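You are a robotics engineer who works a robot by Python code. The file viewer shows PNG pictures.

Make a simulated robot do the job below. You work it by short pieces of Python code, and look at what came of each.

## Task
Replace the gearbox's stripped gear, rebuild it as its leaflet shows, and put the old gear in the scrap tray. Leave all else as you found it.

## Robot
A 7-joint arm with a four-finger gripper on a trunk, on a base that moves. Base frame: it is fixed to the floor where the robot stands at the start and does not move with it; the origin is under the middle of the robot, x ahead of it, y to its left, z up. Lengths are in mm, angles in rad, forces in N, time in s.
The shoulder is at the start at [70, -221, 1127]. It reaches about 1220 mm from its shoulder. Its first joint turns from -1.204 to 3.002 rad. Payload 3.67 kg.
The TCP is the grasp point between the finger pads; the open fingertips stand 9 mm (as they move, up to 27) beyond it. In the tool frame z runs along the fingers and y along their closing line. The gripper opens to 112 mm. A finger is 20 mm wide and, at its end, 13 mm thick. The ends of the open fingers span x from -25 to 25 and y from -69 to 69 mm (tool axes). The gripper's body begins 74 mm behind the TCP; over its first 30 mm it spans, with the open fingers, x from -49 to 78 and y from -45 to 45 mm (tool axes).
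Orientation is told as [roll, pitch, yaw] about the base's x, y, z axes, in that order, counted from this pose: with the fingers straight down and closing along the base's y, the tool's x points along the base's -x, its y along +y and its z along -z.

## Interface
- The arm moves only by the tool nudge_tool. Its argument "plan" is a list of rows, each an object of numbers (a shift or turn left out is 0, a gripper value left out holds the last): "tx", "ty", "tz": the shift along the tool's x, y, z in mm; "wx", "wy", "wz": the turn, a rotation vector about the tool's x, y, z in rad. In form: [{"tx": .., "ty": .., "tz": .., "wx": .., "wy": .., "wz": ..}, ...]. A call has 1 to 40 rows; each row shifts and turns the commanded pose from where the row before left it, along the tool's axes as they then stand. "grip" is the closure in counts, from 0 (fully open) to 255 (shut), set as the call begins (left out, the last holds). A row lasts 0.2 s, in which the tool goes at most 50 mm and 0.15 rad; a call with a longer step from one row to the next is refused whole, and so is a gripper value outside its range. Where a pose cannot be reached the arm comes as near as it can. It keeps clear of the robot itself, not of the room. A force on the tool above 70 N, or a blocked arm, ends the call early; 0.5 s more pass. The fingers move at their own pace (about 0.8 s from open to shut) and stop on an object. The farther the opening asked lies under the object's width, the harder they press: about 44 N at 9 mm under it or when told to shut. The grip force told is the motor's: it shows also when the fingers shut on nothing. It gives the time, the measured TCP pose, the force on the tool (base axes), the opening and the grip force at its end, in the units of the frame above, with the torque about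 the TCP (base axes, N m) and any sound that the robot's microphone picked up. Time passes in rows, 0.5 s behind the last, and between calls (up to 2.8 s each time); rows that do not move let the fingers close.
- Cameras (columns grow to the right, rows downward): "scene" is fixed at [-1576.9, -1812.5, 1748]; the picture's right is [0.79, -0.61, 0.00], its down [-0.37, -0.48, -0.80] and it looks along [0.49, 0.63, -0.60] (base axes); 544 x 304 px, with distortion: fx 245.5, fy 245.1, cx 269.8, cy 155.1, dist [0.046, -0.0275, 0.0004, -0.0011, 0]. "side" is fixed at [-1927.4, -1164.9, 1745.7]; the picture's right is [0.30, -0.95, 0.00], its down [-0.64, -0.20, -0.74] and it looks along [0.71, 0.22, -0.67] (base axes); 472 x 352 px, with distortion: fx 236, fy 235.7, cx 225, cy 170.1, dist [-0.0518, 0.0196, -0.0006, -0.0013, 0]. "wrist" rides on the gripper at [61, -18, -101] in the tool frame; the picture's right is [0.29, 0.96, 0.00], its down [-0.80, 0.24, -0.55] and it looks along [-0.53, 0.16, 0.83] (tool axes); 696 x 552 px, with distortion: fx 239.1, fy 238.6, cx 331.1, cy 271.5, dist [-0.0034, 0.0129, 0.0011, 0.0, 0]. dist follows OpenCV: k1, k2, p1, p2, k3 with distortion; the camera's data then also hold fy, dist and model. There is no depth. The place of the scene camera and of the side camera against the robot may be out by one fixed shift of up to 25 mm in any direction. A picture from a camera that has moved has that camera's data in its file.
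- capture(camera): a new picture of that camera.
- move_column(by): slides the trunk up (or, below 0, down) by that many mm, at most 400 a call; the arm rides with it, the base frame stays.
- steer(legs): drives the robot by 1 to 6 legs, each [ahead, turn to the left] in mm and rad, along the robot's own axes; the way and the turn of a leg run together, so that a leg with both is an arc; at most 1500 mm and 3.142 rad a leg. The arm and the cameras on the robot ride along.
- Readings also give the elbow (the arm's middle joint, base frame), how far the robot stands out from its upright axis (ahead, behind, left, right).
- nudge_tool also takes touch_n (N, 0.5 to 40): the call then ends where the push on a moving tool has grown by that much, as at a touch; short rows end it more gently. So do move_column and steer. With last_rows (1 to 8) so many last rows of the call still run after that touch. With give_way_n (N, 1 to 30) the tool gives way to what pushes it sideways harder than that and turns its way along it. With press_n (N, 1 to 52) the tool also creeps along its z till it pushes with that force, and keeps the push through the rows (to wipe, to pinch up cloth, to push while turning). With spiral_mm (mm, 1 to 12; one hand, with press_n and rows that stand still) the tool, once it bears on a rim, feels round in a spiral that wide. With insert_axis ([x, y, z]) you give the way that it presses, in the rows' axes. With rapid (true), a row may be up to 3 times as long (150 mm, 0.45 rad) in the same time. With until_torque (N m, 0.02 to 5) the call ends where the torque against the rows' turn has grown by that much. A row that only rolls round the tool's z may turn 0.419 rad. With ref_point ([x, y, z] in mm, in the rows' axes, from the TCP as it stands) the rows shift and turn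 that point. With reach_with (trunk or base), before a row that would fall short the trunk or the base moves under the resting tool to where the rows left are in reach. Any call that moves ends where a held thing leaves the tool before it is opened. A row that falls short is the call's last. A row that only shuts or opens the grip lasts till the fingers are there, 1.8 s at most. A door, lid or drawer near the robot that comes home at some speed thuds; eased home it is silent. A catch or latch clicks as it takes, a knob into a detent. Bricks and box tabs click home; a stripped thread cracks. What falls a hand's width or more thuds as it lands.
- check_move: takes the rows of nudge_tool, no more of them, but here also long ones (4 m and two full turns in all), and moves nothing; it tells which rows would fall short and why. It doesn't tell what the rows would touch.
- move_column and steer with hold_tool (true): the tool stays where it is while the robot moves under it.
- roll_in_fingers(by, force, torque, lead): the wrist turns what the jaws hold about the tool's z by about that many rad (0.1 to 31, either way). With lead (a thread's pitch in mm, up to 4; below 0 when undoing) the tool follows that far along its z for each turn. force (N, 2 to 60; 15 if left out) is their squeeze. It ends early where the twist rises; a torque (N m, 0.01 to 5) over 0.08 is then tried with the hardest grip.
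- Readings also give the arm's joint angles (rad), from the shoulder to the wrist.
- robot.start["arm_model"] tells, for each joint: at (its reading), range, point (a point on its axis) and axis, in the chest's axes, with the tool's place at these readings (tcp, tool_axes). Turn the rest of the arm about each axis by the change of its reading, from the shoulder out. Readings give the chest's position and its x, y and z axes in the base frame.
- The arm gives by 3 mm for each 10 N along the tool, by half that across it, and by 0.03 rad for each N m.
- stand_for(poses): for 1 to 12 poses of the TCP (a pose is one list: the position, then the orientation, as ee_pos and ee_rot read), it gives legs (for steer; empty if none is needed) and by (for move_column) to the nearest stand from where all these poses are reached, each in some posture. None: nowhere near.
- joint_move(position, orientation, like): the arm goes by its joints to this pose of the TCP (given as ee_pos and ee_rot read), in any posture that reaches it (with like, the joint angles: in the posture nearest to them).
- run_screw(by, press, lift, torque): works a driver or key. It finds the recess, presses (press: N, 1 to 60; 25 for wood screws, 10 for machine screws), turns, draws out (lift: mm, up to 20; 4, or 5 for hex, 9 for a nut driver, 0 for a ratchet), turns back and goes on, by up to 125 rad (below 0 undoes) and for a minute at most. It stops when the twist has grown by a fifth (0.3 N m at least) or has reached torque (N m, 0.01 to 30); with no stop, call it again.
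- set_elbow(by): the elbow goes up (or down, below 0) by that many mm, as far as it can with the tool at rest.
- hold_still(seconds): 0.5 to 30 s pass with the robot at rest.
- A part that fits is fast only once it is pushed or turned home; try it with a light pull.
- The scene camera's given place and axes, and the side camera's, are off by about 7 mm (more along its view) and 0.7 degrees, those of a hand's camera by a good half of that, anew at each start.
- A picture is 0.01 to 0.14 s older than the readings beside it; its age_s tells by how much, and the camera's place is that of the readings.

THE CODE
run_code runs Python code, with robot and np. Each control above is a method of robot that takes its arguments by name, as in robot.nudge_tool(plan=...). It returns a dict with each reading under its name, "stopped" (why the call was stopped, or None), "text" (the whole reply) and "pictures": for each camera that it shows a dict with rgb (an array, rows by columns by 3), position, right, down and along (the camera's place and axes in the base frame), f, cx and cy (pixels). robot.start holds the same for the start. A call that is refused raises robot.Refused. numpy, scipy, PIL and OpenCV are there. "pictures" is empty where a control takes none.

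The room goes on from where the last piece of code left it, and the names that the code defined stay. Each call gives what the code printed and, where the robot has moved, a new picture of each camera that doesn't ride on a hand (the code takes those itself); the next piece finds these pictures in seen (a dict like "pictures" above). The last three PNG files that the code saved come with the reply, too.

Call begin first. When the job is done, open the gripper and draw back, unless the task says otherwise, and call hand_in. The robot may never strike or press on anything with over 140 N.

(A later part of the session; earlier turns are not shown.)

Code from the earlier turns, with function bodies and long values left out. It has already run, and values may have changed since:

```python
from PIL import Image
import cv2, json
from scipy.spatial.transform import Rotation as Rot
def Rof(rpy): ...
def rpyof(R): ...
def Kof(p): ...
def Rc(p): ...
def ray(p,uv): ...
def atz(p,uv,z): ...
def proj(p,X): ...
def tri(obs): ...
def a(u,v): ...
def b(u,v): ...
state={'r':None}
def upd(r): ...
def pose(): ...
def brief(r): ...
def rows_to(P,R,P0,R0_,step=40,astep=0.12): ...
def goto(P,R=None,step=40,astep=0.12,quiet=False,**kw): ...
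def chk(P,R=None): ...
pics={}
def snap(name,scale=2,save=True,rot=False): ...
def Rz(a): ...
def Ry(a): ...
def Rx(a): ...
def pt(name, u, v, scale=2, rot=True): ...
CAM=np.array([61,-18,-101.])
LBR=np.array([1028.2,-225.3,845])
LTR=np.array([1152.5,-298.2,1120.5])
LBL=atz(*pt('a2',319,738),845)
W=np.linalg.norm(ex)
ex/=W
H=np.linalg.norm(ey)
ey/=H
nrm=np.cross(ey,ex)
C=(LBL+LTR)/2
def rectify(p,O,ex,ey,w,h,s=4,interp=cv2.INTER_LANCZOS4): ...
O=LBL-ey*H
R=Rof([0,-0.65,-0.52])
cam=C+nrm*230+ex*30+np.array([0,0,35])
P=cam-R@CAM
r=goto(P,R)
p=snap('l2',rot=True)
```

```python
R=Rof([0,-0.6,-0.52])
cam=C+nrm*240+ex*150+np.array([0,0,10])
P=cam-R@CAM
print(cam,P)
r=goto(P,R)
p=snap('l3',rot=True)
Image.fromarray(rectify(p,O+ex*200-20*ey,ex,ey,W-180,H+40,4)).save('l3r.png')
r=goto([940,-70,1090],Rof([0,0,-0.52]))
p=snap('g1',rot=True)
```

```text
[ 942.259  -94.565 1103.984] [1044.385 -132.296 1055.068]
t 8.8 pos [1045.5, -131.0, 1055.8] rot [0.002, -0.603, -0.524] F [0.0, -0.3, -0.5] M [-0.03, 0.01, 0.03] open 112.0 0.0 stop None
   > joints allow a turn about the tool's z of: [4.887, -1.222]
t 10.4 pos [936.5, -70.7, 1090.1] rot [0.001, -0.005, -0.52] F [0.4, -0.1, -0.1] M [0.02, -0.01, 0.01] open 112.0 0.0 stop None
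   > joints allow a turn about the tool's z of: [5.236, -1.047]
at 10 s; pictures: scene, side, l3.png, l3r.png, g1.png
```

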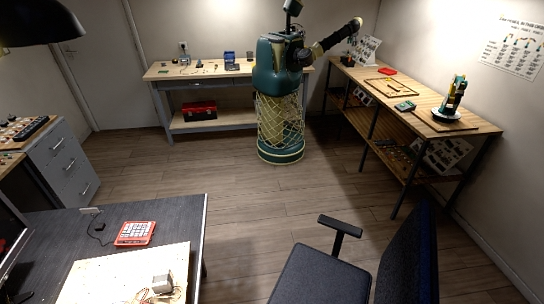

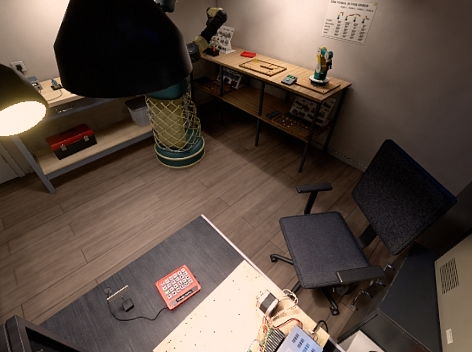

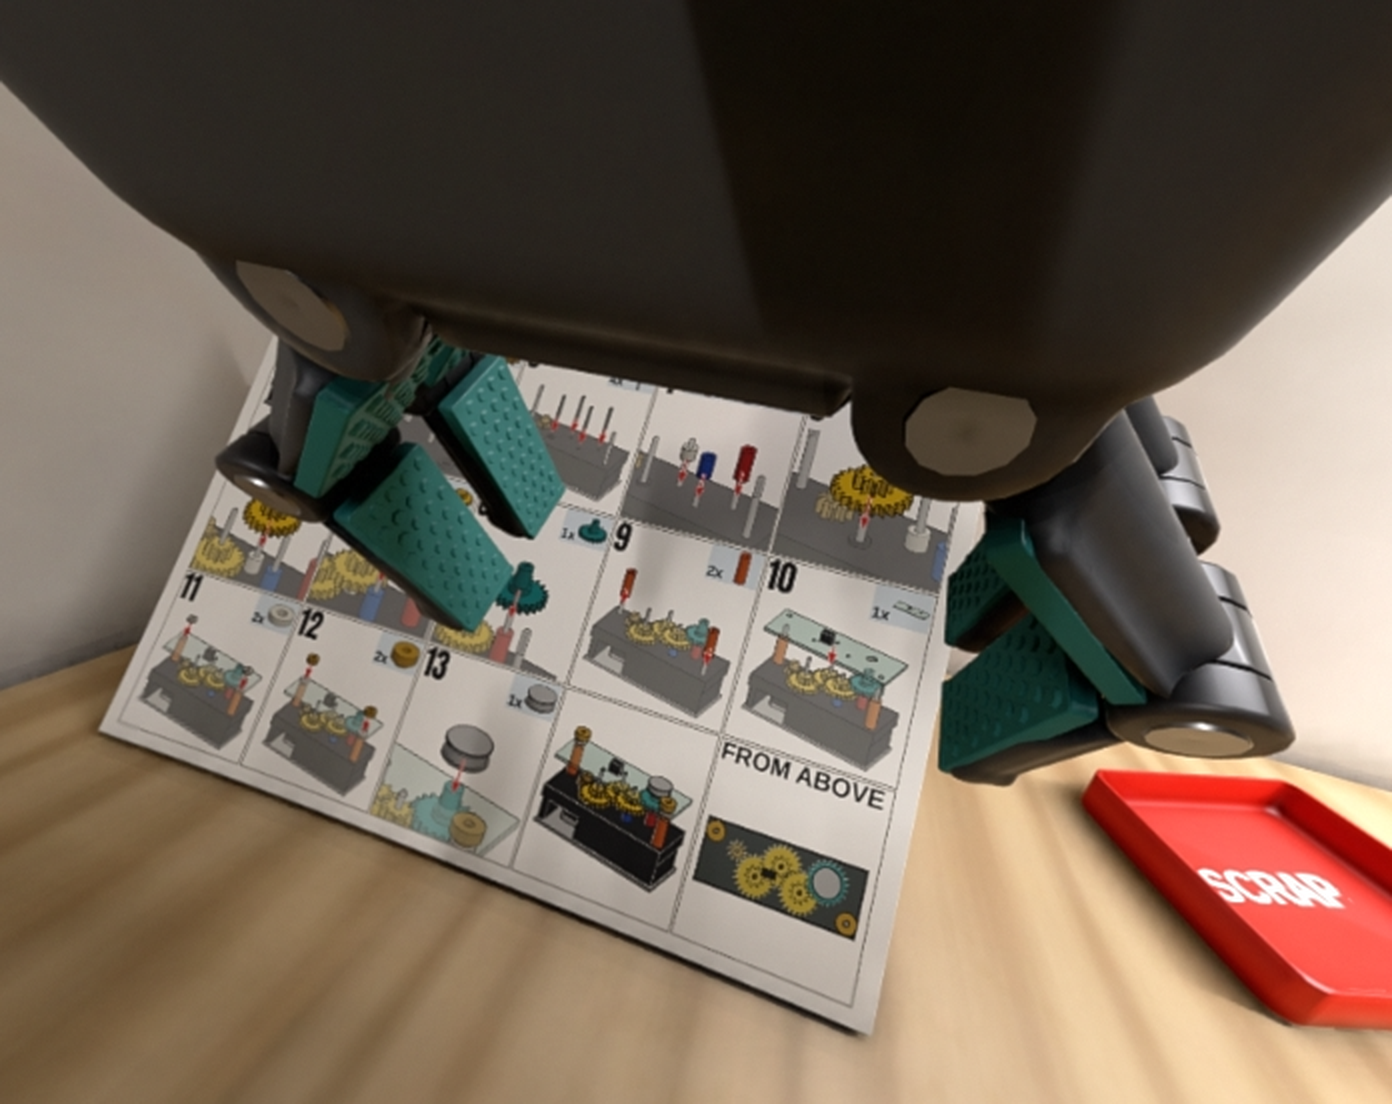

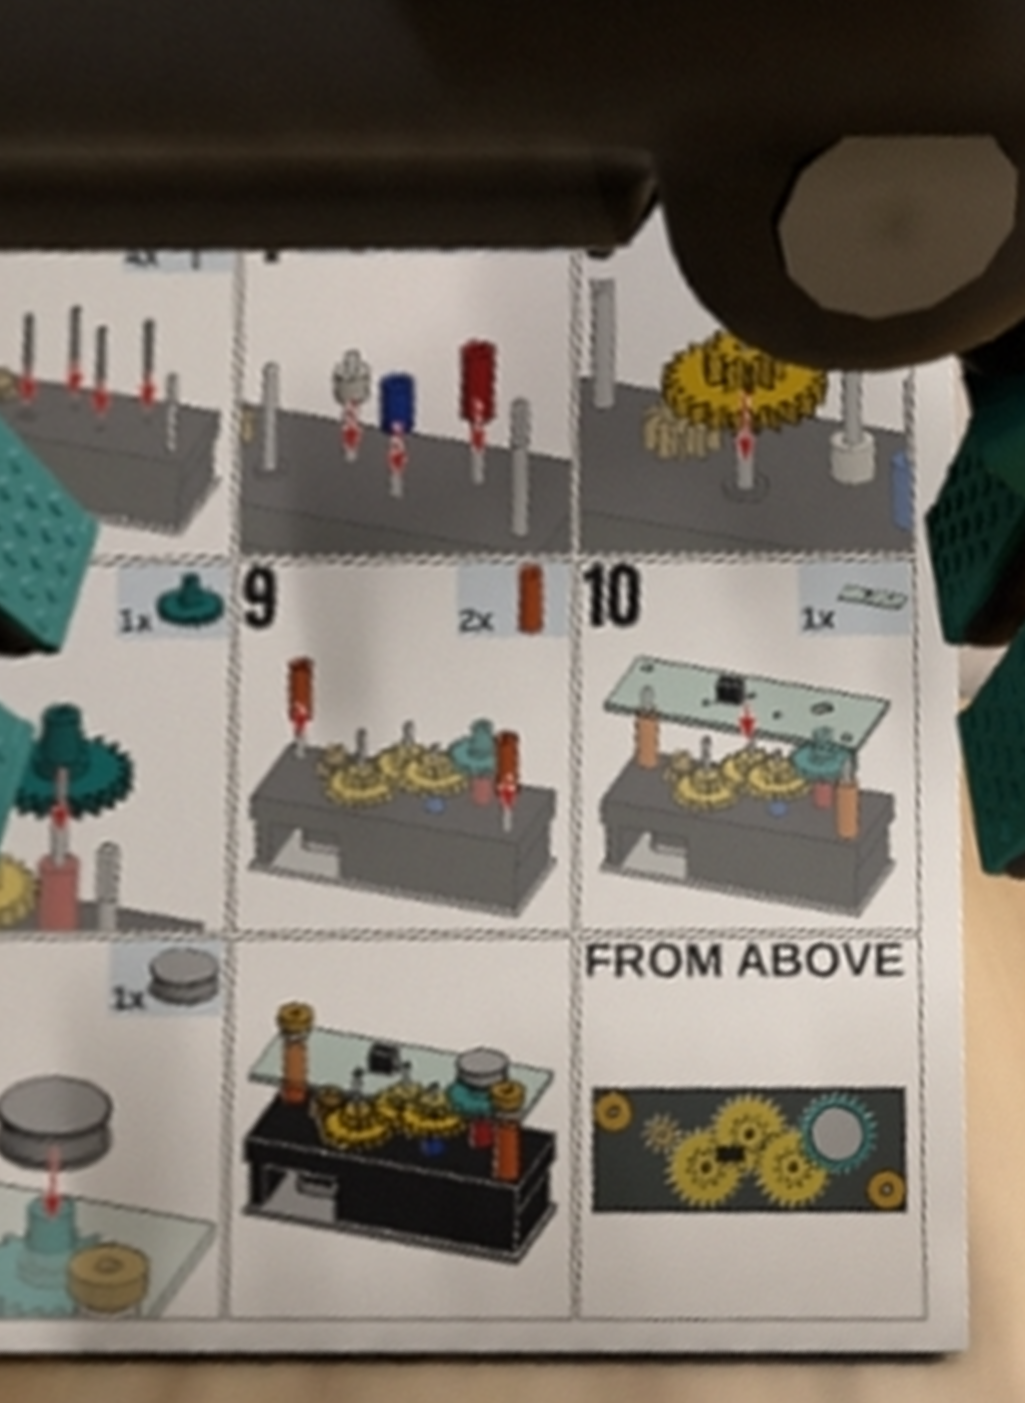

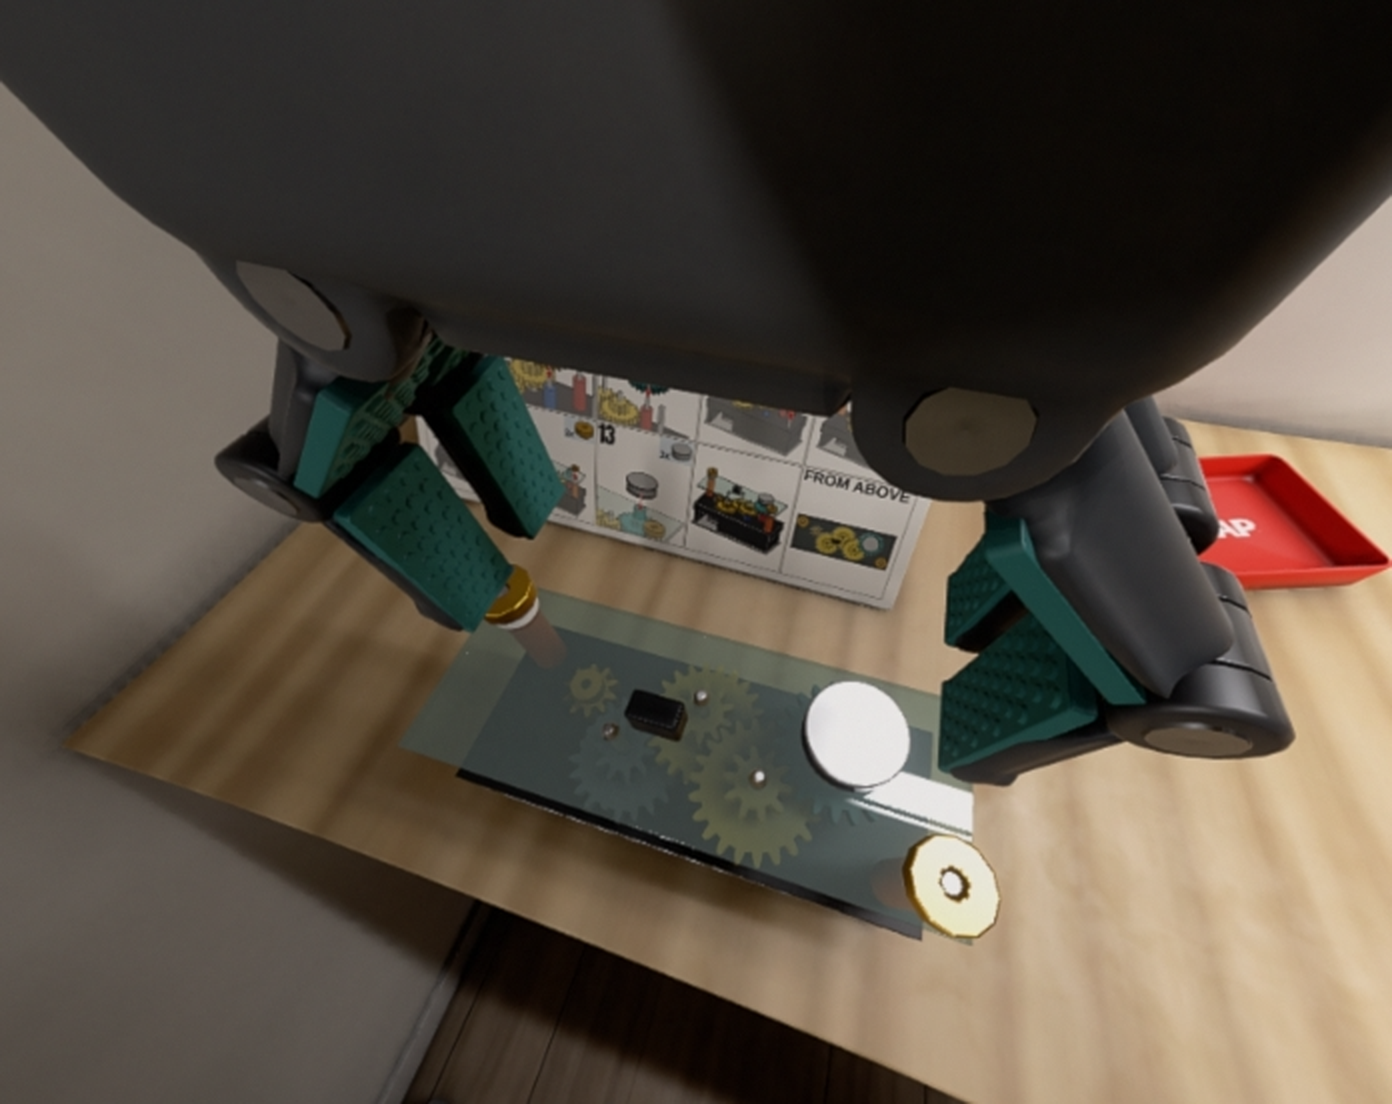

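```python
r=goto([850,-400,1120],Rof([0,0,-0.52]))
p=snap('t1',rot=True)
r=goto([720,-750,1090],Rof([0,0,-0.52]))
p=snap('t2',rot=True)
```

```text
t 12.7 pos [851.4, -398.2, 1120.6] rot [-0.001, 0.005, -0.517] F [0.3, 0.6, -0.2] M [-0.02, 0.04, -0.02] open 112.0 0.1 stop None
   > joints allow a turn about the tool's z of: [5.585, -0.873]
t 16.1 pos [719.7, -743.7, 1091.9] rot [-0.005, -0.002, -0.526] F [0.3, -0.5, -0.3] M [0.0, 0.01, -0.02] open 112.0 0.1 stop None
   > joints allow a turn about the tool's z of: [5.76, -0.349]
at 16 s; pictures: scene, side, t1.png, t2.png
```

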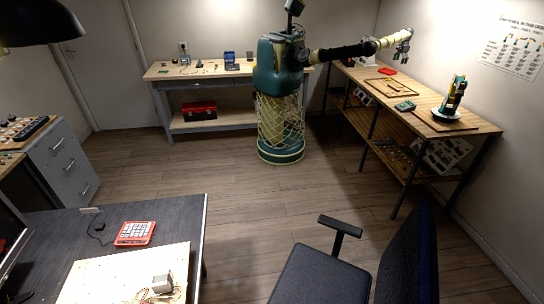

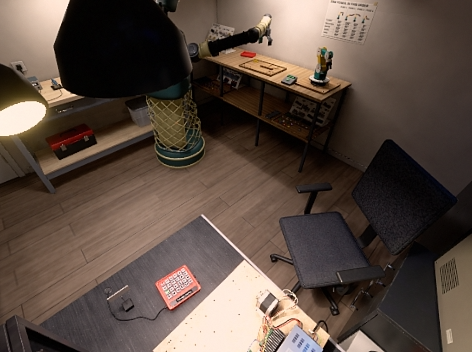

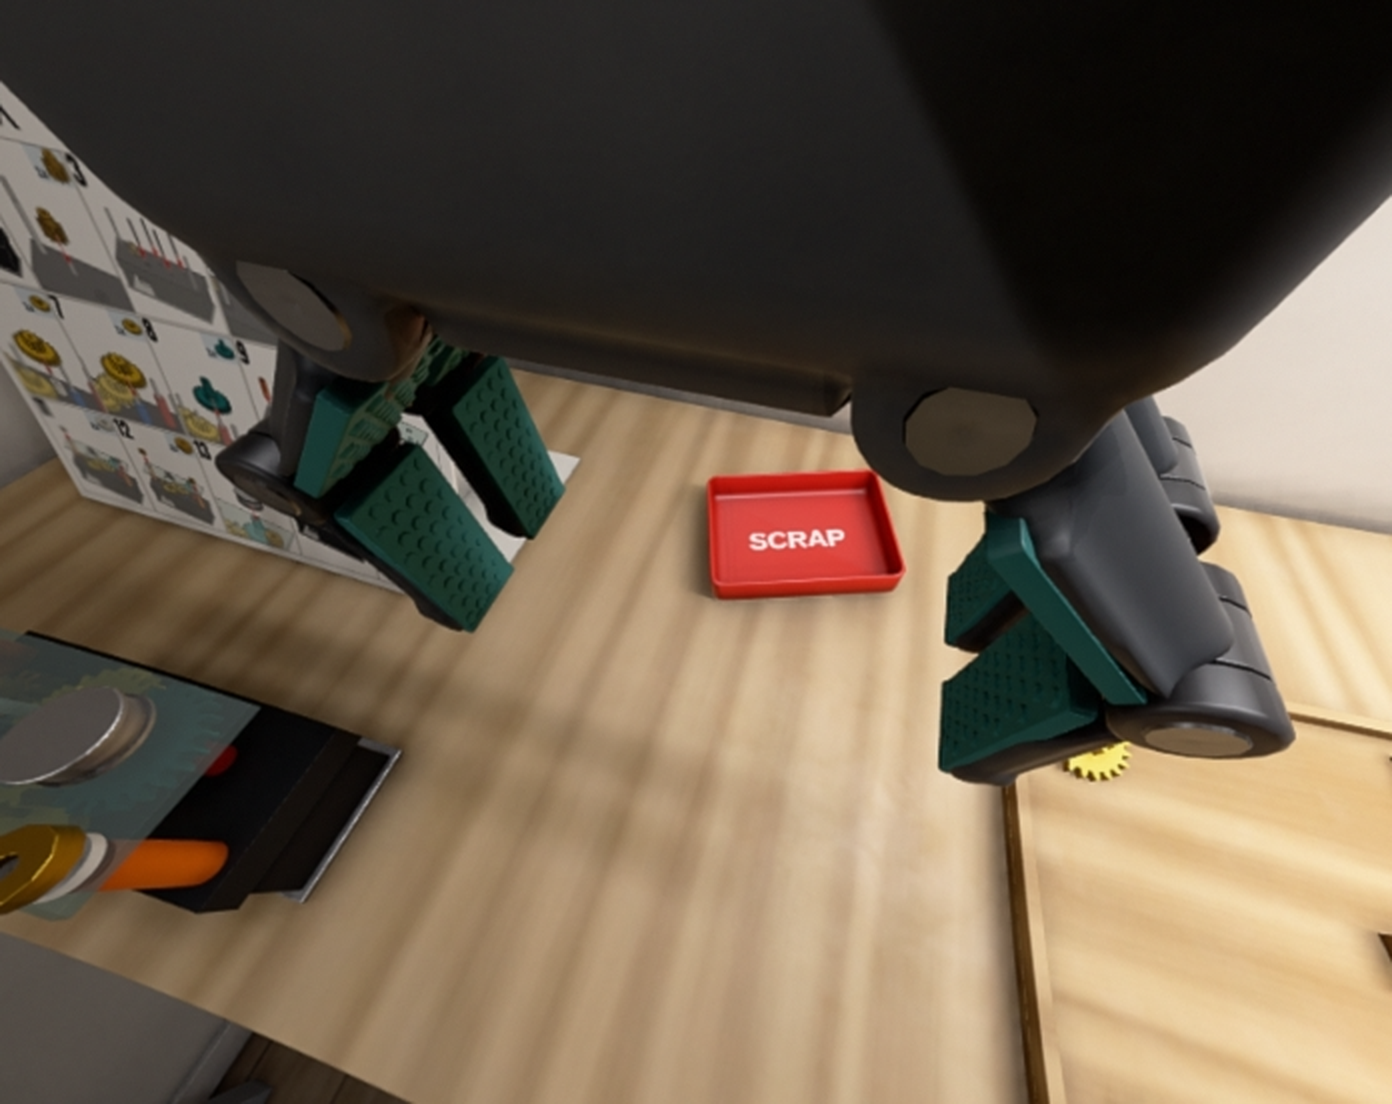

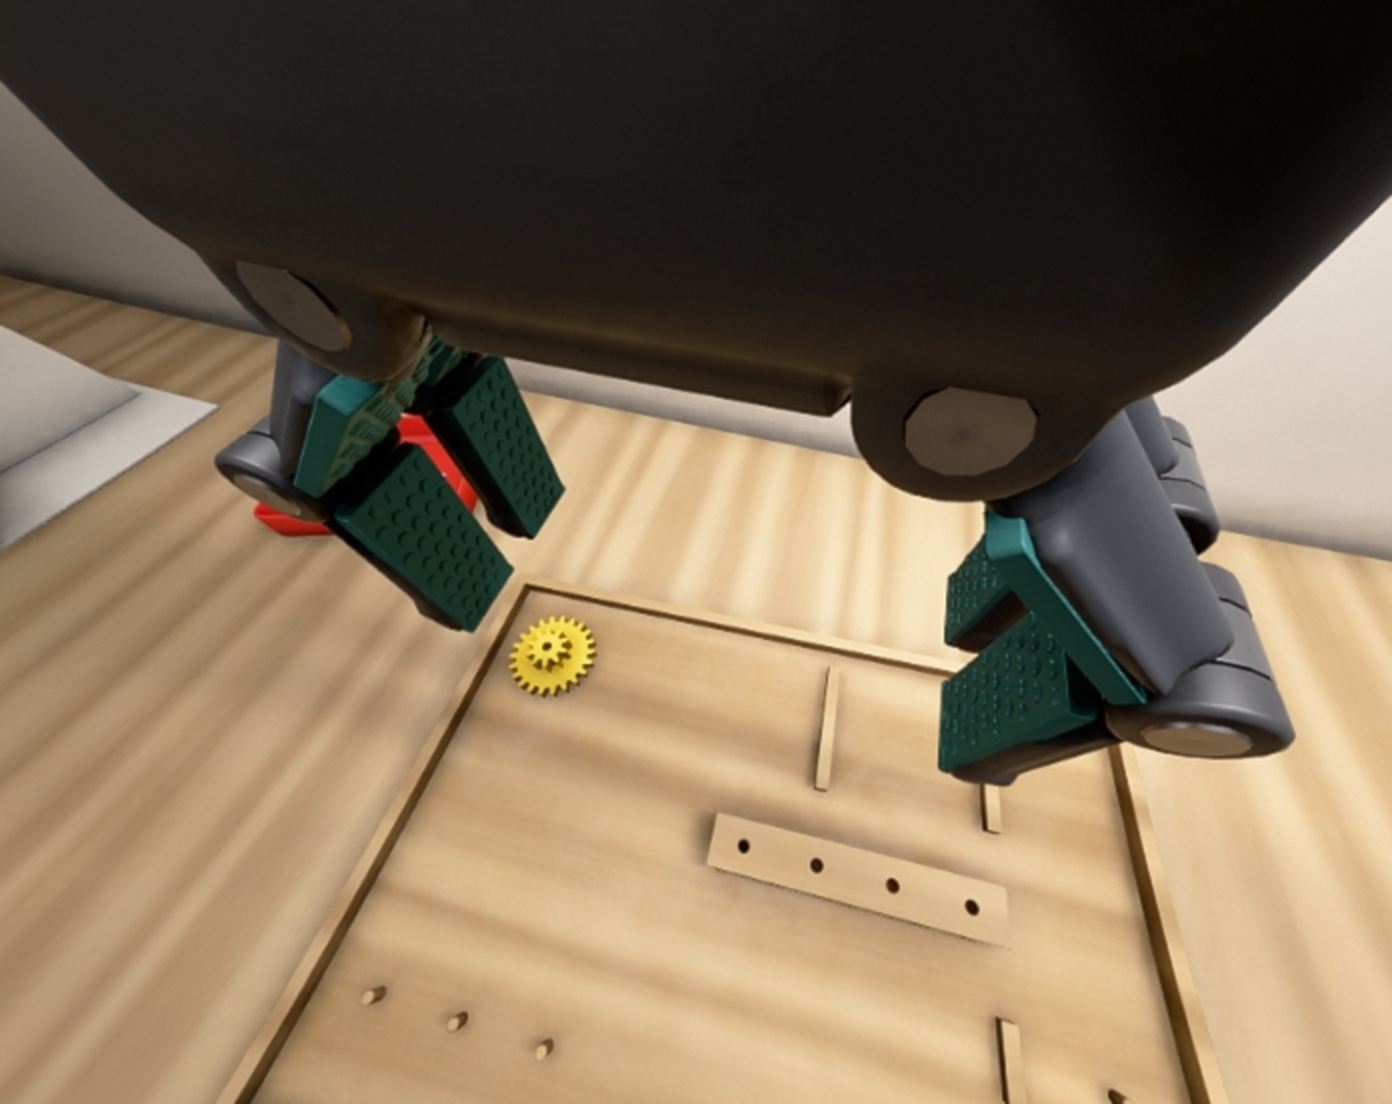

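```python
U=np.array([-0.51,-0.86,0]);U/=np.linalg.norm(U);V=np.array([-U[1],U[0],0]);Z=np.array([0,0,1.])
print(U,V)
G=np.array([930,-60,0.])
r=goto([800,-200,1130],Rof([0,0,-0.52]),quiet=True)
R=Rof([0,-1.15,-0.52])
cam=G-V*230+Z*1000
P=cam-R@CAM;print(P)
r=goto(P+Z*90,R)
r=goto(P,R)
p=snap('f1',rot=True)
def zoom(name,box,s=5,out=None,rot=True):
    # box in coordinates of the (rotated) native picture
    im=Image.fromarray(pics[name]['rgb'])
    if rot: im=im.rotate(180)
    im=im.crop(box);im=im.resize((im.width*s,im.height*s),Image.BICUBIC);im.save(out or name+'z.png')
zoom('f1',(180,250,520,500),4)
```

```text
[-0.51 -0.86  0.  ] [ 0.86 -0.51  0.  ]
[ 842.742   14.75  1014.421]
t 22.6 pos [844.1, 15.7, 1104.0] rot [0.001, -1.151, -0.516] F [0.0, 0.0, 0.2] M [0.02, 0.0, 0.0] open 112.0 0.0 stop None
   > joints allow a turn about the tool's z of: [4.538, -2.094]
t 24.3 pos [843.2, 12.0, 1014.0] rot [0.0, -1.151, -0.522] F [0.2, -0.1, 0.7] M [0.02, 0.02, 0.02] open 112.0 0.1 stop None
   > joints allow a turn about the tool's z of: [5.411, -2.269]
at 24 s; pictures: scene, side, f1.png, f1z.png
```

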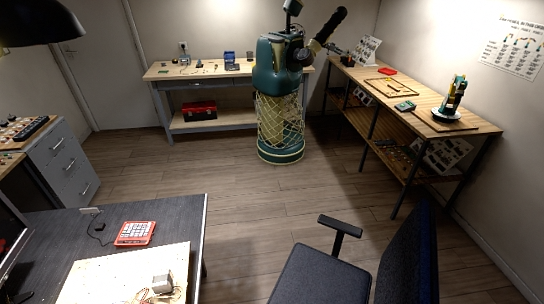

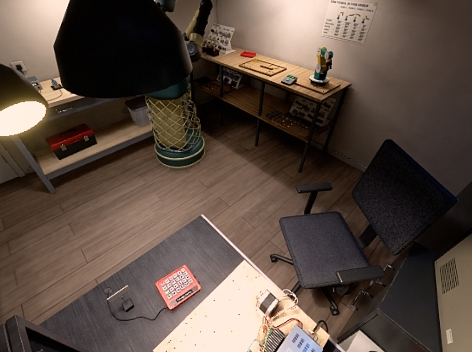

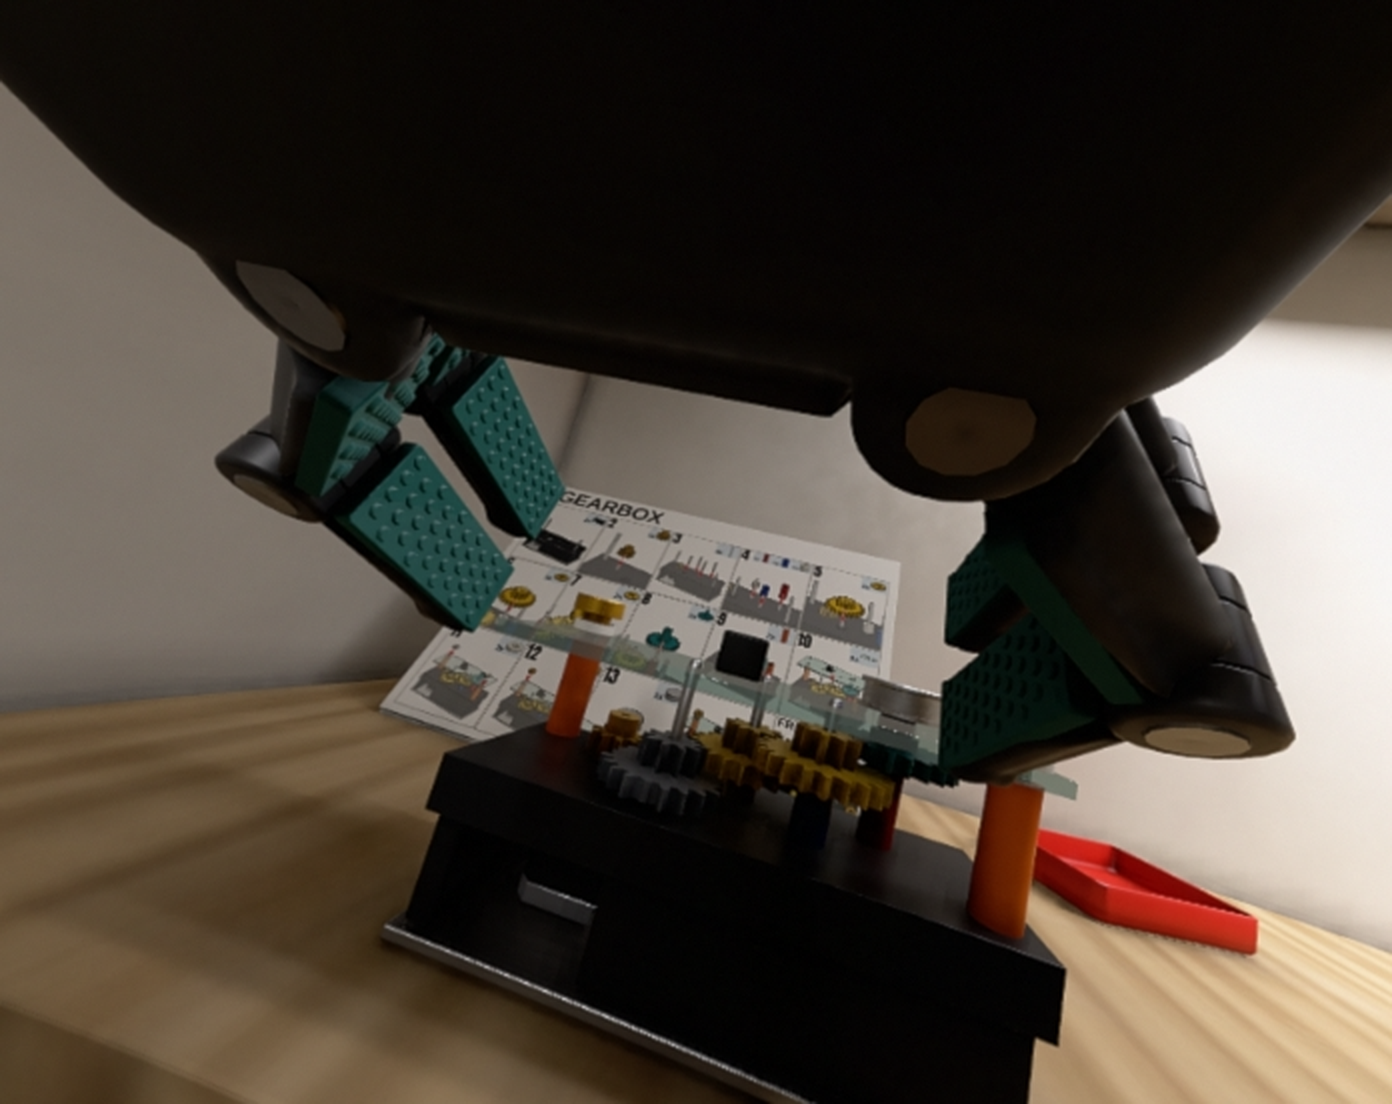

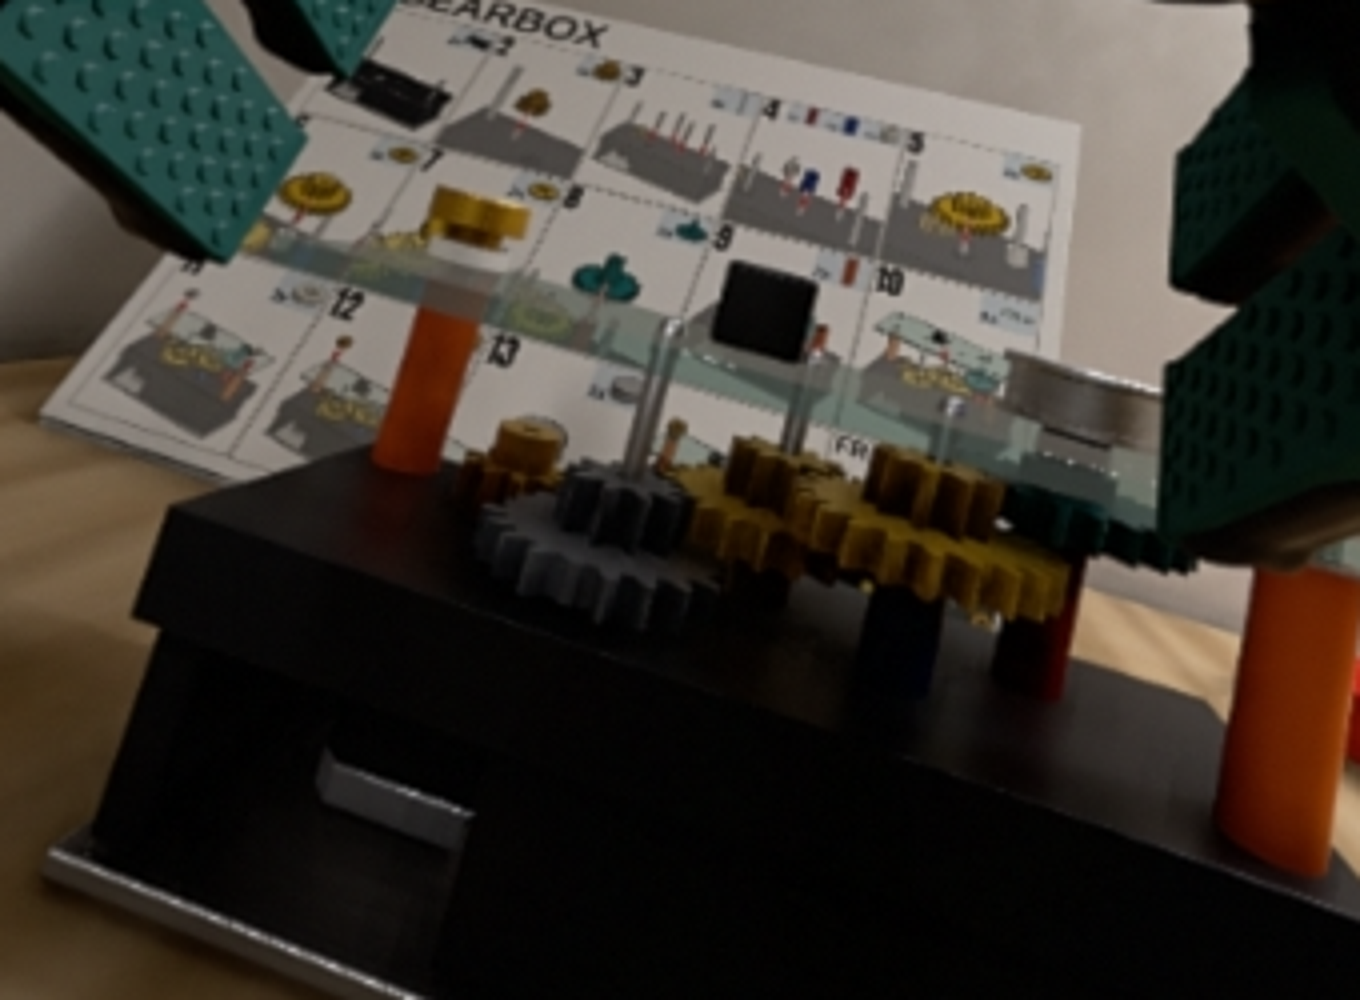

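```python
r=goto(pose()[0]+Z*110,quiet=True)
YAW0=-0.535
r=goto([930,-60,1100],Rof([0,0,YAW0]))
print(r['joint angles'])
cal=[]
for i,(dy,off,z) in enumerate([(0,(0,0),1100),(0,(0,25),1060),(0.8,(0,0),1075),(-0.8,(0,0),1075),(-1.57,(0,0),1075),(-2.35,(0,0),1075),(-3.14,(0,0),1075),(-3.9,(0,0),1075),(-4.7,(0,0),1075)]):
    r=goto(G+U*off[0]+V*off[1]+Z*z,Rof([0,0,YAW0+dy]),quiet=True)
    r=upd(robot.hold_still(seconds=0.5))
    print(r['ee_pos'],r['ee_rot'],r['joint angles'])
    snap('c%d'%i,save=False);cal.append('c%d'%i)
def sheet(names,out,box=(130,200,570,552),s=1,cols=3):
    ims=[Image.fromarray(pics[n]['rgb']).rotate(180).crop(box) for n in names]
    w,h=int(ims[0].width*s),int(ims[0].height*s)
    S=Image.new('RGB',(w*cols,h*((len(ims)+cols-1)//cols)))
    for i,im in enumerate(ims):S.paste(im.resize((w,h),Image.BICUBIC),(w*(i%cols),h*(i//cols)))
    S.save(out)
sheet(cal,'sh.png',s=1.15)
```

```text
t 28.0 pos [929.3, -57.4, 1099.5] rot [0.003, 0.002, -0.537] F [0.0, -0.5, -0.4] M [0.02, -0.02, 0.04] open 112.0 0.1 stop None
   > joints allow a turn about the tool's z of: [5.236, -1.047]
[2.018, 0.283, 1.11, 1.073, 2.105, 1.508, -1.93]
[931.7, -62.7, 1100.4] [-0.003, -0.001, -0.531] [2.018, 0.283, 1.108, 1.072, 2.1, 1.513, -1.937]
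[951.0, -73.1, 1061.4] [-0.001, -0.001, -0.532] [1.965, 0.274, 1.098, 1.026, 2.079, 1.484, -1.972]
[930.4, -60.1, 1073.8] [0.0, -0.006, 0.257] [1.951, 0.311, 1.197, 1.103, 2.002, 1.52, -2.686]
[931.0, -58.5, 1075.8] [-0.002, -0.001, -1.337] [2.047, 0.26, 0.998, 1.093, 2.182, 1.438, -1.152]
[929.2, -61.2, 1074.4] [-0.006, -0.002, -2.1] [2.091, 0.234, 0.892, 1.1, 2.281, 1.388, -0.422]
[931.6, -59.4, 1074.8] [0.002, 0.003, -2.889] [2.145, 0.185, 0.763, 1.1, 2.403, 1.33, 0.314]
[929.3, -59.8, 1077.2] [-0.003, 0.0, 2.611] [2.176, 0.154, 0.682, 1.101, 2.489, 1.3, 1.061]
[928.8, -59.6, 1073.2] [0.005, -0.002, 1.851] [2.176, 0.147, 0.667, 1.096, 2.505, 1.3, 1.812]
[931.0, -61.0, 1076.0] [-0.003, 0.002, 1.043] [2.187, 0.134, 0.644, 1.098, 2.524, 1.288, 2.609]
at 48 s; pictures: scene, side, sh.png
```

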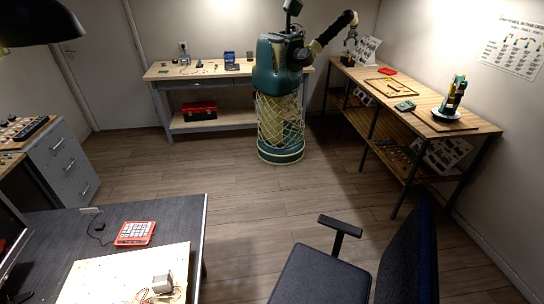

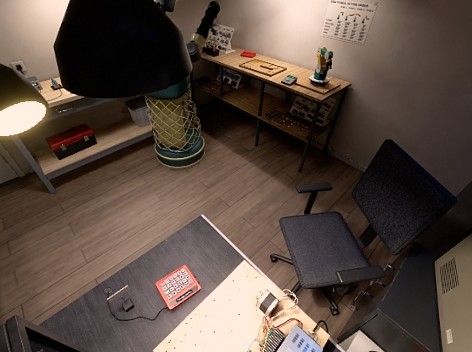

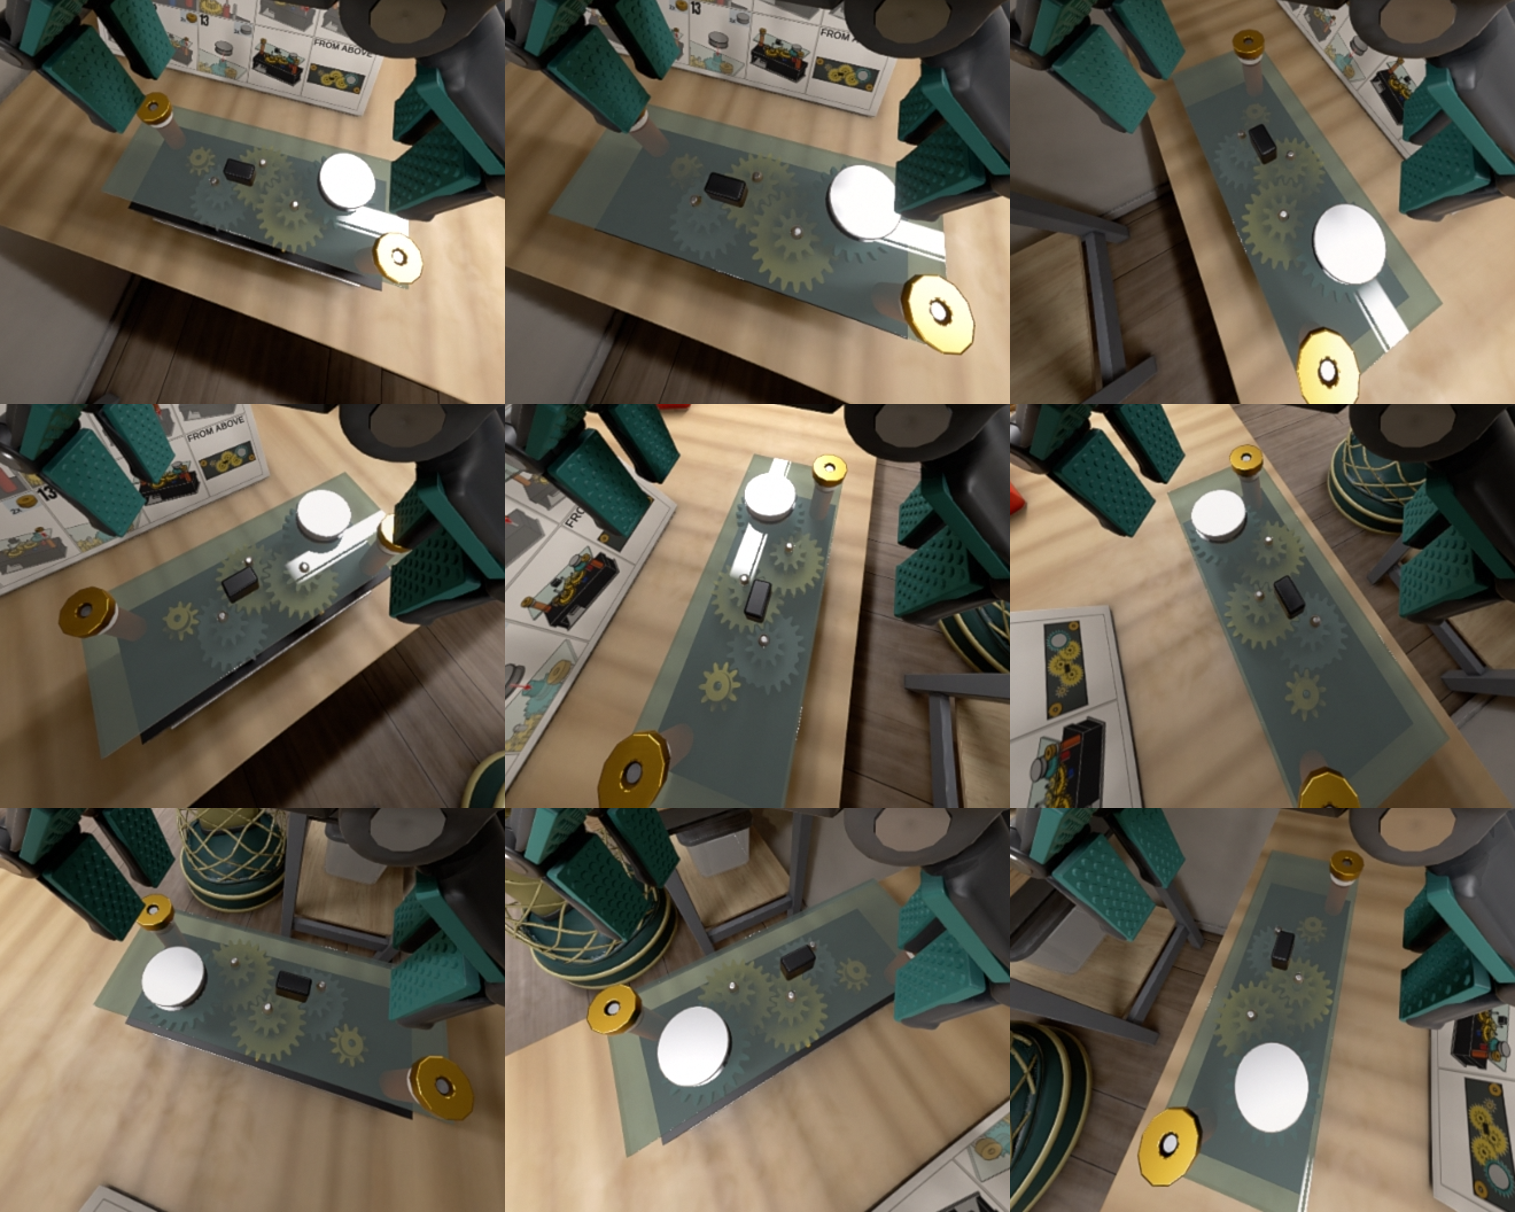

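```python
r=goto(G+Z*1075,Rof([0,0,YAW0]),astep=0.14)
def rd(r): print(r['time_s'],r['ee_pos'],r['ee_rot'],r['force'],r['chest position'])
for i in range(2):
    rd(upd(robot.hold_still(seconds=0.5)))
rd(upd(robot.nudge_tool(plan=[{}])))
rd(upd(robot.nudge_tool(plan=[{},{},{}])))
for d in [0.5,0.5,0.5,0.5,-0.5,-0.5,-0.5,-0.5]:
    t=pose()[1].T@np.array([d,0,0])
    rd(upd(robot.nudge_tool(plan=[dict(tx=t[0],ty=t[1],tz=t[2])])))
for d in [0.5,0.5,0.5,0.5,-0.5,-0.5,-0.5,-0.5]:
    t=pose()[1].T@np.array([0,d,0])
    rd(upd(robot.nudge_tool(plan=[dict(tx=t[0],ty=t[1],tz=t[2])])))
for d in [10,-10,10,-10]:
    rd(upd(robot.nudge_tool(plan=[dict(tz=d)])))
```

```text
t 50.0 pos [931.5, -61.2, 1075.8] rot [0.002, 0.001, 0.47] F [-0.8, 0.5, -0.7] M [-0.06, 0.01, 0.04] open 112.0 0.1 stop None
   > out of reach, approached as far as the arm can: row 5 (row 5: joint 5, 7 at its end (1 is at the shoulder); short by 2.0 mm and 0.087 rad)
   > joints allow a turn about the tool's z of: [0.0, -6.283]
50.5 [931.9, -61.2, 1075.5] [0.002, 0.001, 0.471] [-0.1, -0.5, 0.1] [-0.1, 0.8, 1125.8]
51.0 [932.1, -61.5, 1075.3] [0.002, 0.001, 0.471] [0.7, 0.3, 0.6] [-0.0, 0.6, 1125.8]
51.3 [932.0, -61.4, 1075.3] [0.002, 0.001, 0.471] [-0.9, -0.2, 0.0] [-0.1, 0.7, 1125.8]
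52.0 [932.1, -61.5, 1075.3] [0.002, 0.001, 0.471] [0.3, -0.1, 0.8] [-0.0, 0.6, 1125.8]
52.3 [932.1, -61.5, 1075.3] [0.002, 0.001, 0.471] [0.2, 0.3, -0.8] [-0.0, 0.6, 1125.8]
52.9 [932.3, -63.4, 1074.7] [0.002, 0.001, 0.471] [1.1, -0.2, -0.5] [-0.1, 0.6, 1125.8]
53.2 [932.4, -63.4, 1074.7] [0.002, 0.001, 0.471] [0.1, -0.7, -0.9] [-0.0, 0.6, 1125.8]
53.9 [932.8, -62.6, 1075.3] [0.002, 0.001, 0.471] [-0.8, -0.1, -0.3] [-0.1, 0.6, 1125.8]
54.4 [932.2, -61.8, 1075.6] [0.002, 0.001, 0.471] [-0.2, 0.3, 0.2] [-0.1, 0.6, 1125.8]
54.7 [932.2, -61.8, 1075.5] [0.002, 0.001, 0.471] [-0.5, 0.1, -0.1] [-0.0, 0.6, 1125.8]
55.4 [931.6, -63.3, 1076.3] [0.002, 0.001, 0.471] [-0.6, -0.6, 0.3] [-0.2, 0.6, 1125.8]
55.8 [931.9, -63.4, 1075.9] [0.002, 0.001, 0.471] [-0.1, -0.6, -0.8] [-0.2, 0.6, 1125.8]
56.4 [932.8, -62.4, 1074.9] [0.002, 0.001, 0.471] [0.3, 0.3, -1.0] [-0.0, 0.6, 1125.8]
56.7 [932.7, -62.4, 1075.0] [0.002, 0.001, 0.471] [1.0, 0.0, -0.2] [-0.0, 0.6, 1125.8]
57.5 [930.9, -61.4, 1075.3] [0.002, 0.001, 0.471] [-0.1, 0.5, -0.5] [-0.0, 0.6, 1125.8]
57.9 [931.4, -60.9, 1076.8] [0.002, 0.001, 0.471] [0.9, -1.0, -0.6] [-0.0, 0.6, 1125.8]
58.2 [931.5, -60.8, 1076.8] [0.002, 0.001, 0.471] [0.0, -0.8, -0.2] [-0.0, 0.7, 1125.8]
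58.5 [931.4, -60.9, 1076.8] [0.002, 0.001, 0.471] [-0.2, -0.1, 0.3] [-0.0, 0.6, 1125.8]
59.0 [932.7, -62.4, 1075.0] [0.002, 0.001, 0.471] [-0.3, 0.1, -0.6] [-0.0, 0.6, 1125.8]
59.3 [932.7, -62.3, 1075.0] [0.002, 0.001, 0.471] [-0.5, -0.4, 0.3] [-0.0, 0.7, 1125.8]
60.1 [931.4, -61.8, 1065.6] [0.002, 0.001, 0.471] [0.8, -0.3, 0.0] [-0.4, 0.4, 1126.9]
60.8 [931.3, -62.0, 1075.0] [0.002, 0.001, 0.471] [0.0, 0.6, -0.1] [-0.1, 0.3, 1126.9]
61.5 [932.0, -61.3, 1064.8] [0.002, 0.001, 0.471] [-0.6, -0.1, 0.4] [-0.6, 0.4, 1126.9]
62.1 [931.9, -62.8, 1075.4] [0.002, -0.001, 0.471] [-0.4, 0.2, 0.3] [-0.6, 0.3, 1126.9]
at 62 s; pictures: scene, side
```

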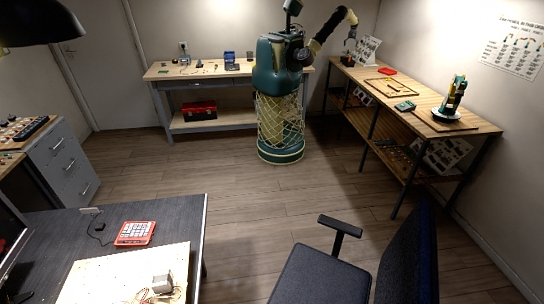

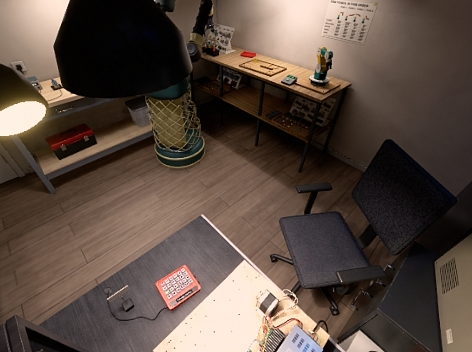

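```python
class T: pass
S=T()
S.P=np.array([931.9,-61.9,1075.4]);S.R=Rof([0.002,0.001,0.471]);S.n=10;S.nr=1;S.yaw=0.471-2*np.pi
S.lastp=None;S.lastr=None
def yaw_of(R):
    y=rpyof(R)[2]; return y+2*np.pi*np.round((S.yaw-y)/(2*np.pi))
def fuse(r,reset=False,loaded=False):
    upd(r);Pm,Rm=pose()
    if reset:
        S.n=0;S.nr=min(S.nr,3)
    if not loaded or reset:
        if reset or S.lastp is None or np.linalg.norm(Pm-S.lastp)>0.3:
            S.n=min(S.n+1,10);S.P=S.P+(Pm-S.P)/S.n
        if S.lastr is None or np.abs(np.array(r['ee_rot'])-S.lastr).max()>0.0005:
            S.nr=min(S.nr+1,8)
            S.R=S.R@Rot.from_rotvec(Rot.from_matrix(S.R.T@Rm).as_rotvec()/S.nr).as_matrix()
    S.lastp=Pm;S.lastr=np.array(r['ee_rot']);S.yaw=yaw_of(S.R)
    return r
def info(r):
    known=('time_s','ee_pos','ee_rot','force:','moment','opening','finger_force','joint angles','elbow','trunk travel','robot x','stands out','chest','joints allow')
    return [l for l in r['text'].split('\n') if not l.startswith(known)]
def show(r,tag=''):
    print(tag,'t',r['time_s'],'pos',r['ee_pos'],'est',S.P.round(1),'rot',r['ee_rot'],'F',r['force'],'M',r['moment'],'op',r['opening'],r['finger_force'],'stop:',r['stopped'],info(r) or '')
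def run(rows,loaded=False,**kw):
    r=robot.nudge_tool(plan=rows,**kw)
    for w in rows:
        S.P=S.P+S.R@np.array([w.get('tx',0),w.get('ty',0),w.get('tz',0)],float)
        S.R=S.R@Rot.from_rotvec([w.get('wx',0),w.get('wy',0),w.get('wz',0)]).as_matrix();S.yaw=yaw_of(S.R)
    bad=bool(r['stopped']) or 'out of reach' in r['text'] or any(k in kw for k in('press_n','give_way_n'))
    if bad and np.linalg.norm(Rot.from_matrix(S.R.T@Rof(r['ee_rot'])).as_rotvec())>0.012:
        S.R=Rof(r['ee_rot']);S.nr=1
    return fuse(r,reset=bad,loaded=loaded)
def mv(P=None,yaw=None,pitch=0,roll=0,step=35,astep=0.12,q=False,settle=0,keepR=False,loaded=False,**kw):
    P=S.P.copy() if P is None else np.array(P,float)
    e0=rpyof(S.R);e0[2]=S.yaw
    e1=e0.copy() if keepR else np.array([roll,pitch,S.yaw if yaw is None else yaw])
    n=int(max(1,np.ceil(np.linalg.norm(P-S.P)/step),np.ceil(np.linalg.norm(e1-e0)/astep)))
    rows=[];Pk=S.P.copy();Rk=S.R.copy();Ps=S.P.copy()
    for i in range(1,n+1):
        Pn=Ps+(P-Ps)*i/n;Rn=Rof(e0+(e1-e0)*i/n)
        t=Rk.T@(Pn-Pk);w=Rot.from_matrix(Rk.T@Rn).as_rotvec()
        rows.append(dict(zip(['tx','ty','tz','wx','wy','wz'],map(float,list(t)+list(w)))));Pk,Rk=Pn,Rn
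    rows+=[{} for _ in range(settle)]
    for i in range(0,len(rows),40):
        r=run(rows[i:i+40],loaded=loaded,**kw)
        if r['stopped'] or 'out of reach' in r['text']:break
    if not q or r['stopped'] or info(r): show(r)
    return r
def snap(name,scale=2,save=True,rot=True):
    p=robot.capture(camera='wrist')['pictures']['wrist'];p['tcp']=pose();p['est']=(S.P.copy(),S.R.copy());p['ja']=state['r']['joint angles'];pics[name]=p
    if save:
        im=Image.fromarray(p['rgb']).resize((696*scale,552*scale),Image.LANCZOS)
        if rot: im=im.rotate(180)
        im.save(name+'.png')
    return p
cal2=[]
for i,dy in enumerate(np.linspace(-4.9,0.6,12)):
    r=mv(G+Z*1070,YAW0+dy,settle=3)
    snap('d%d'%i,save=False);cal2.append('d%d'%i)
print(r['joint angles'])
```

```text
t 63.5 pos [930.0, -60.7, 1069.7] est [ 930.   -60.1 1070. ] rot [0.0, 0.003, 0.845] F [-0.7, 0.6, 0.6] M [0.03, 0.02, -0.03] op 112.0 0.1 stop: None ['mean force: [-0.03, 0.33, 0.13]']
 t 65.2 pos [928.9, -60.7, 1070.1] est [ 929.9  -60.1 1070. ] rot [0.0, 0.003, 1.347] F [0.3, -0.5, 1.0] M [-0.03, -0.05, 0.03] op 112.0 0.1 stop: None ['mean force: [-0.34, 0.1, -0.07]']
 t 66.9 pos [929.0, -59.8, 1070.6] est [ 929.9  -60.  1070.1] rot [0.001, 0.0, 1.849] F [-0.2, 0.3, 0.7] M [-0.03, -0.03, -0.01] op 112.0 0.0 stop: None ['mean force: [-0.02, -0.06, 0.1]']
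 t 68.6 pos [928.7, -59.6, 1070.6] est [ 929.9  -60.  1070.1] rot [0.0, 0.001, 2.343] F [-0.2, -0.4, 0.7] M [-0.05, 0.02, 0.01] op 112.0 0.1 stop: None ['mean force: [-0.21, -0.22, 0.08]']
 t 70.3 pos [928.9, -59.3, 1070.2] est [ 929.9  -59.9 1070. ] rot [-0.001, 0.0, 2.844] F [0.4, -0.2, -0.3] M [0.02, 0.01, -0.01] op 112.0 0.0 stop: None ['mean force: [-0.26, 0.05, -0.06]']
 t 72.0 pos [930.6, -59.5, 1069.4] est [ 930.1  -60.  1069.9] rot [0.001, 0.004, -2.93] F [0.3, -0.1, 0.4] M [0.02, -0.02, 0.0] op 112.0 0.1 stop: None ['mean force: [0.34, -0.15, 0.11]']
 t 73.9 pos [931.1, -59.4, 1069.4] est [ 930.1  -59.9 1069.9] rot [-0.003, 0.005, -2.432] F [-0.2, 0.4, 0.1] M [-0.01, 0.02, -0.02] op 112.0 0.1 stop: None ['mean force: [0.29, 0.01, 0.16]']
 t 75.6 pos [931.0, -59.8, 1069.9] est [ 930.1  -60.  1070. ] rot [0.003, -0.003, -1.937] F [-0.1, -0.1, 0.3] M [0.03, 0.01, 0.01] op 112.0 0.1 stop: None ['mean force: [-0.12, -0.11, 0.02]']
 t 77.3 pos [931.0, -59.2, 1069.8] est [ 930.1  -59.9 1070. ] rot [0.004, 0.001, -1.438] F [-0.3, -1.1, -1.0] M [-0.01, -0.02, -0.01] op 112.0 0.0 stop: None ['mean force: [-0.41, -0.02, 0.01]']
 t 79.0 pos [930.1, -61.2, 1070.0] est [ 930.   -60.1 1070. ] rot [-0.005, 0.0, -0.933] F [-0.5, 0.5, -0.3] M [0.02, -0.01, 0.04] op 112.0 0.0 stop: None ['mean force: [0.13, 0.09, 0.09]']
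 t 81.0 pos [929.2, -59.6, 1070.8] est [ 929.9  -60.  1070.1] rot [-0.001, 0.002, -0.438] F [-0.5, -0.4, -0.5] M [-0.01, -0.03, 0.02] op 112.0 0.0 stop: None ['mean force: [0.17, -0.08, 0.11]']
 t 82.7 pos [929.3, -59.6, 1071.2] est [ 929.9  -60.  1070.1] rot [0.0, 0.005, 0.064] F [0.0, -0.2, 0.6] M [-0.02, 0.03, 0.03] op 112.0 0.0 stop: None ['mean force: [0.12, -0.41, 0.05]']
[1.883, 0.33, 1.326, 1.103, 1.897, 1.587, -2.466]
at 83 s; pictures: scene, side
```

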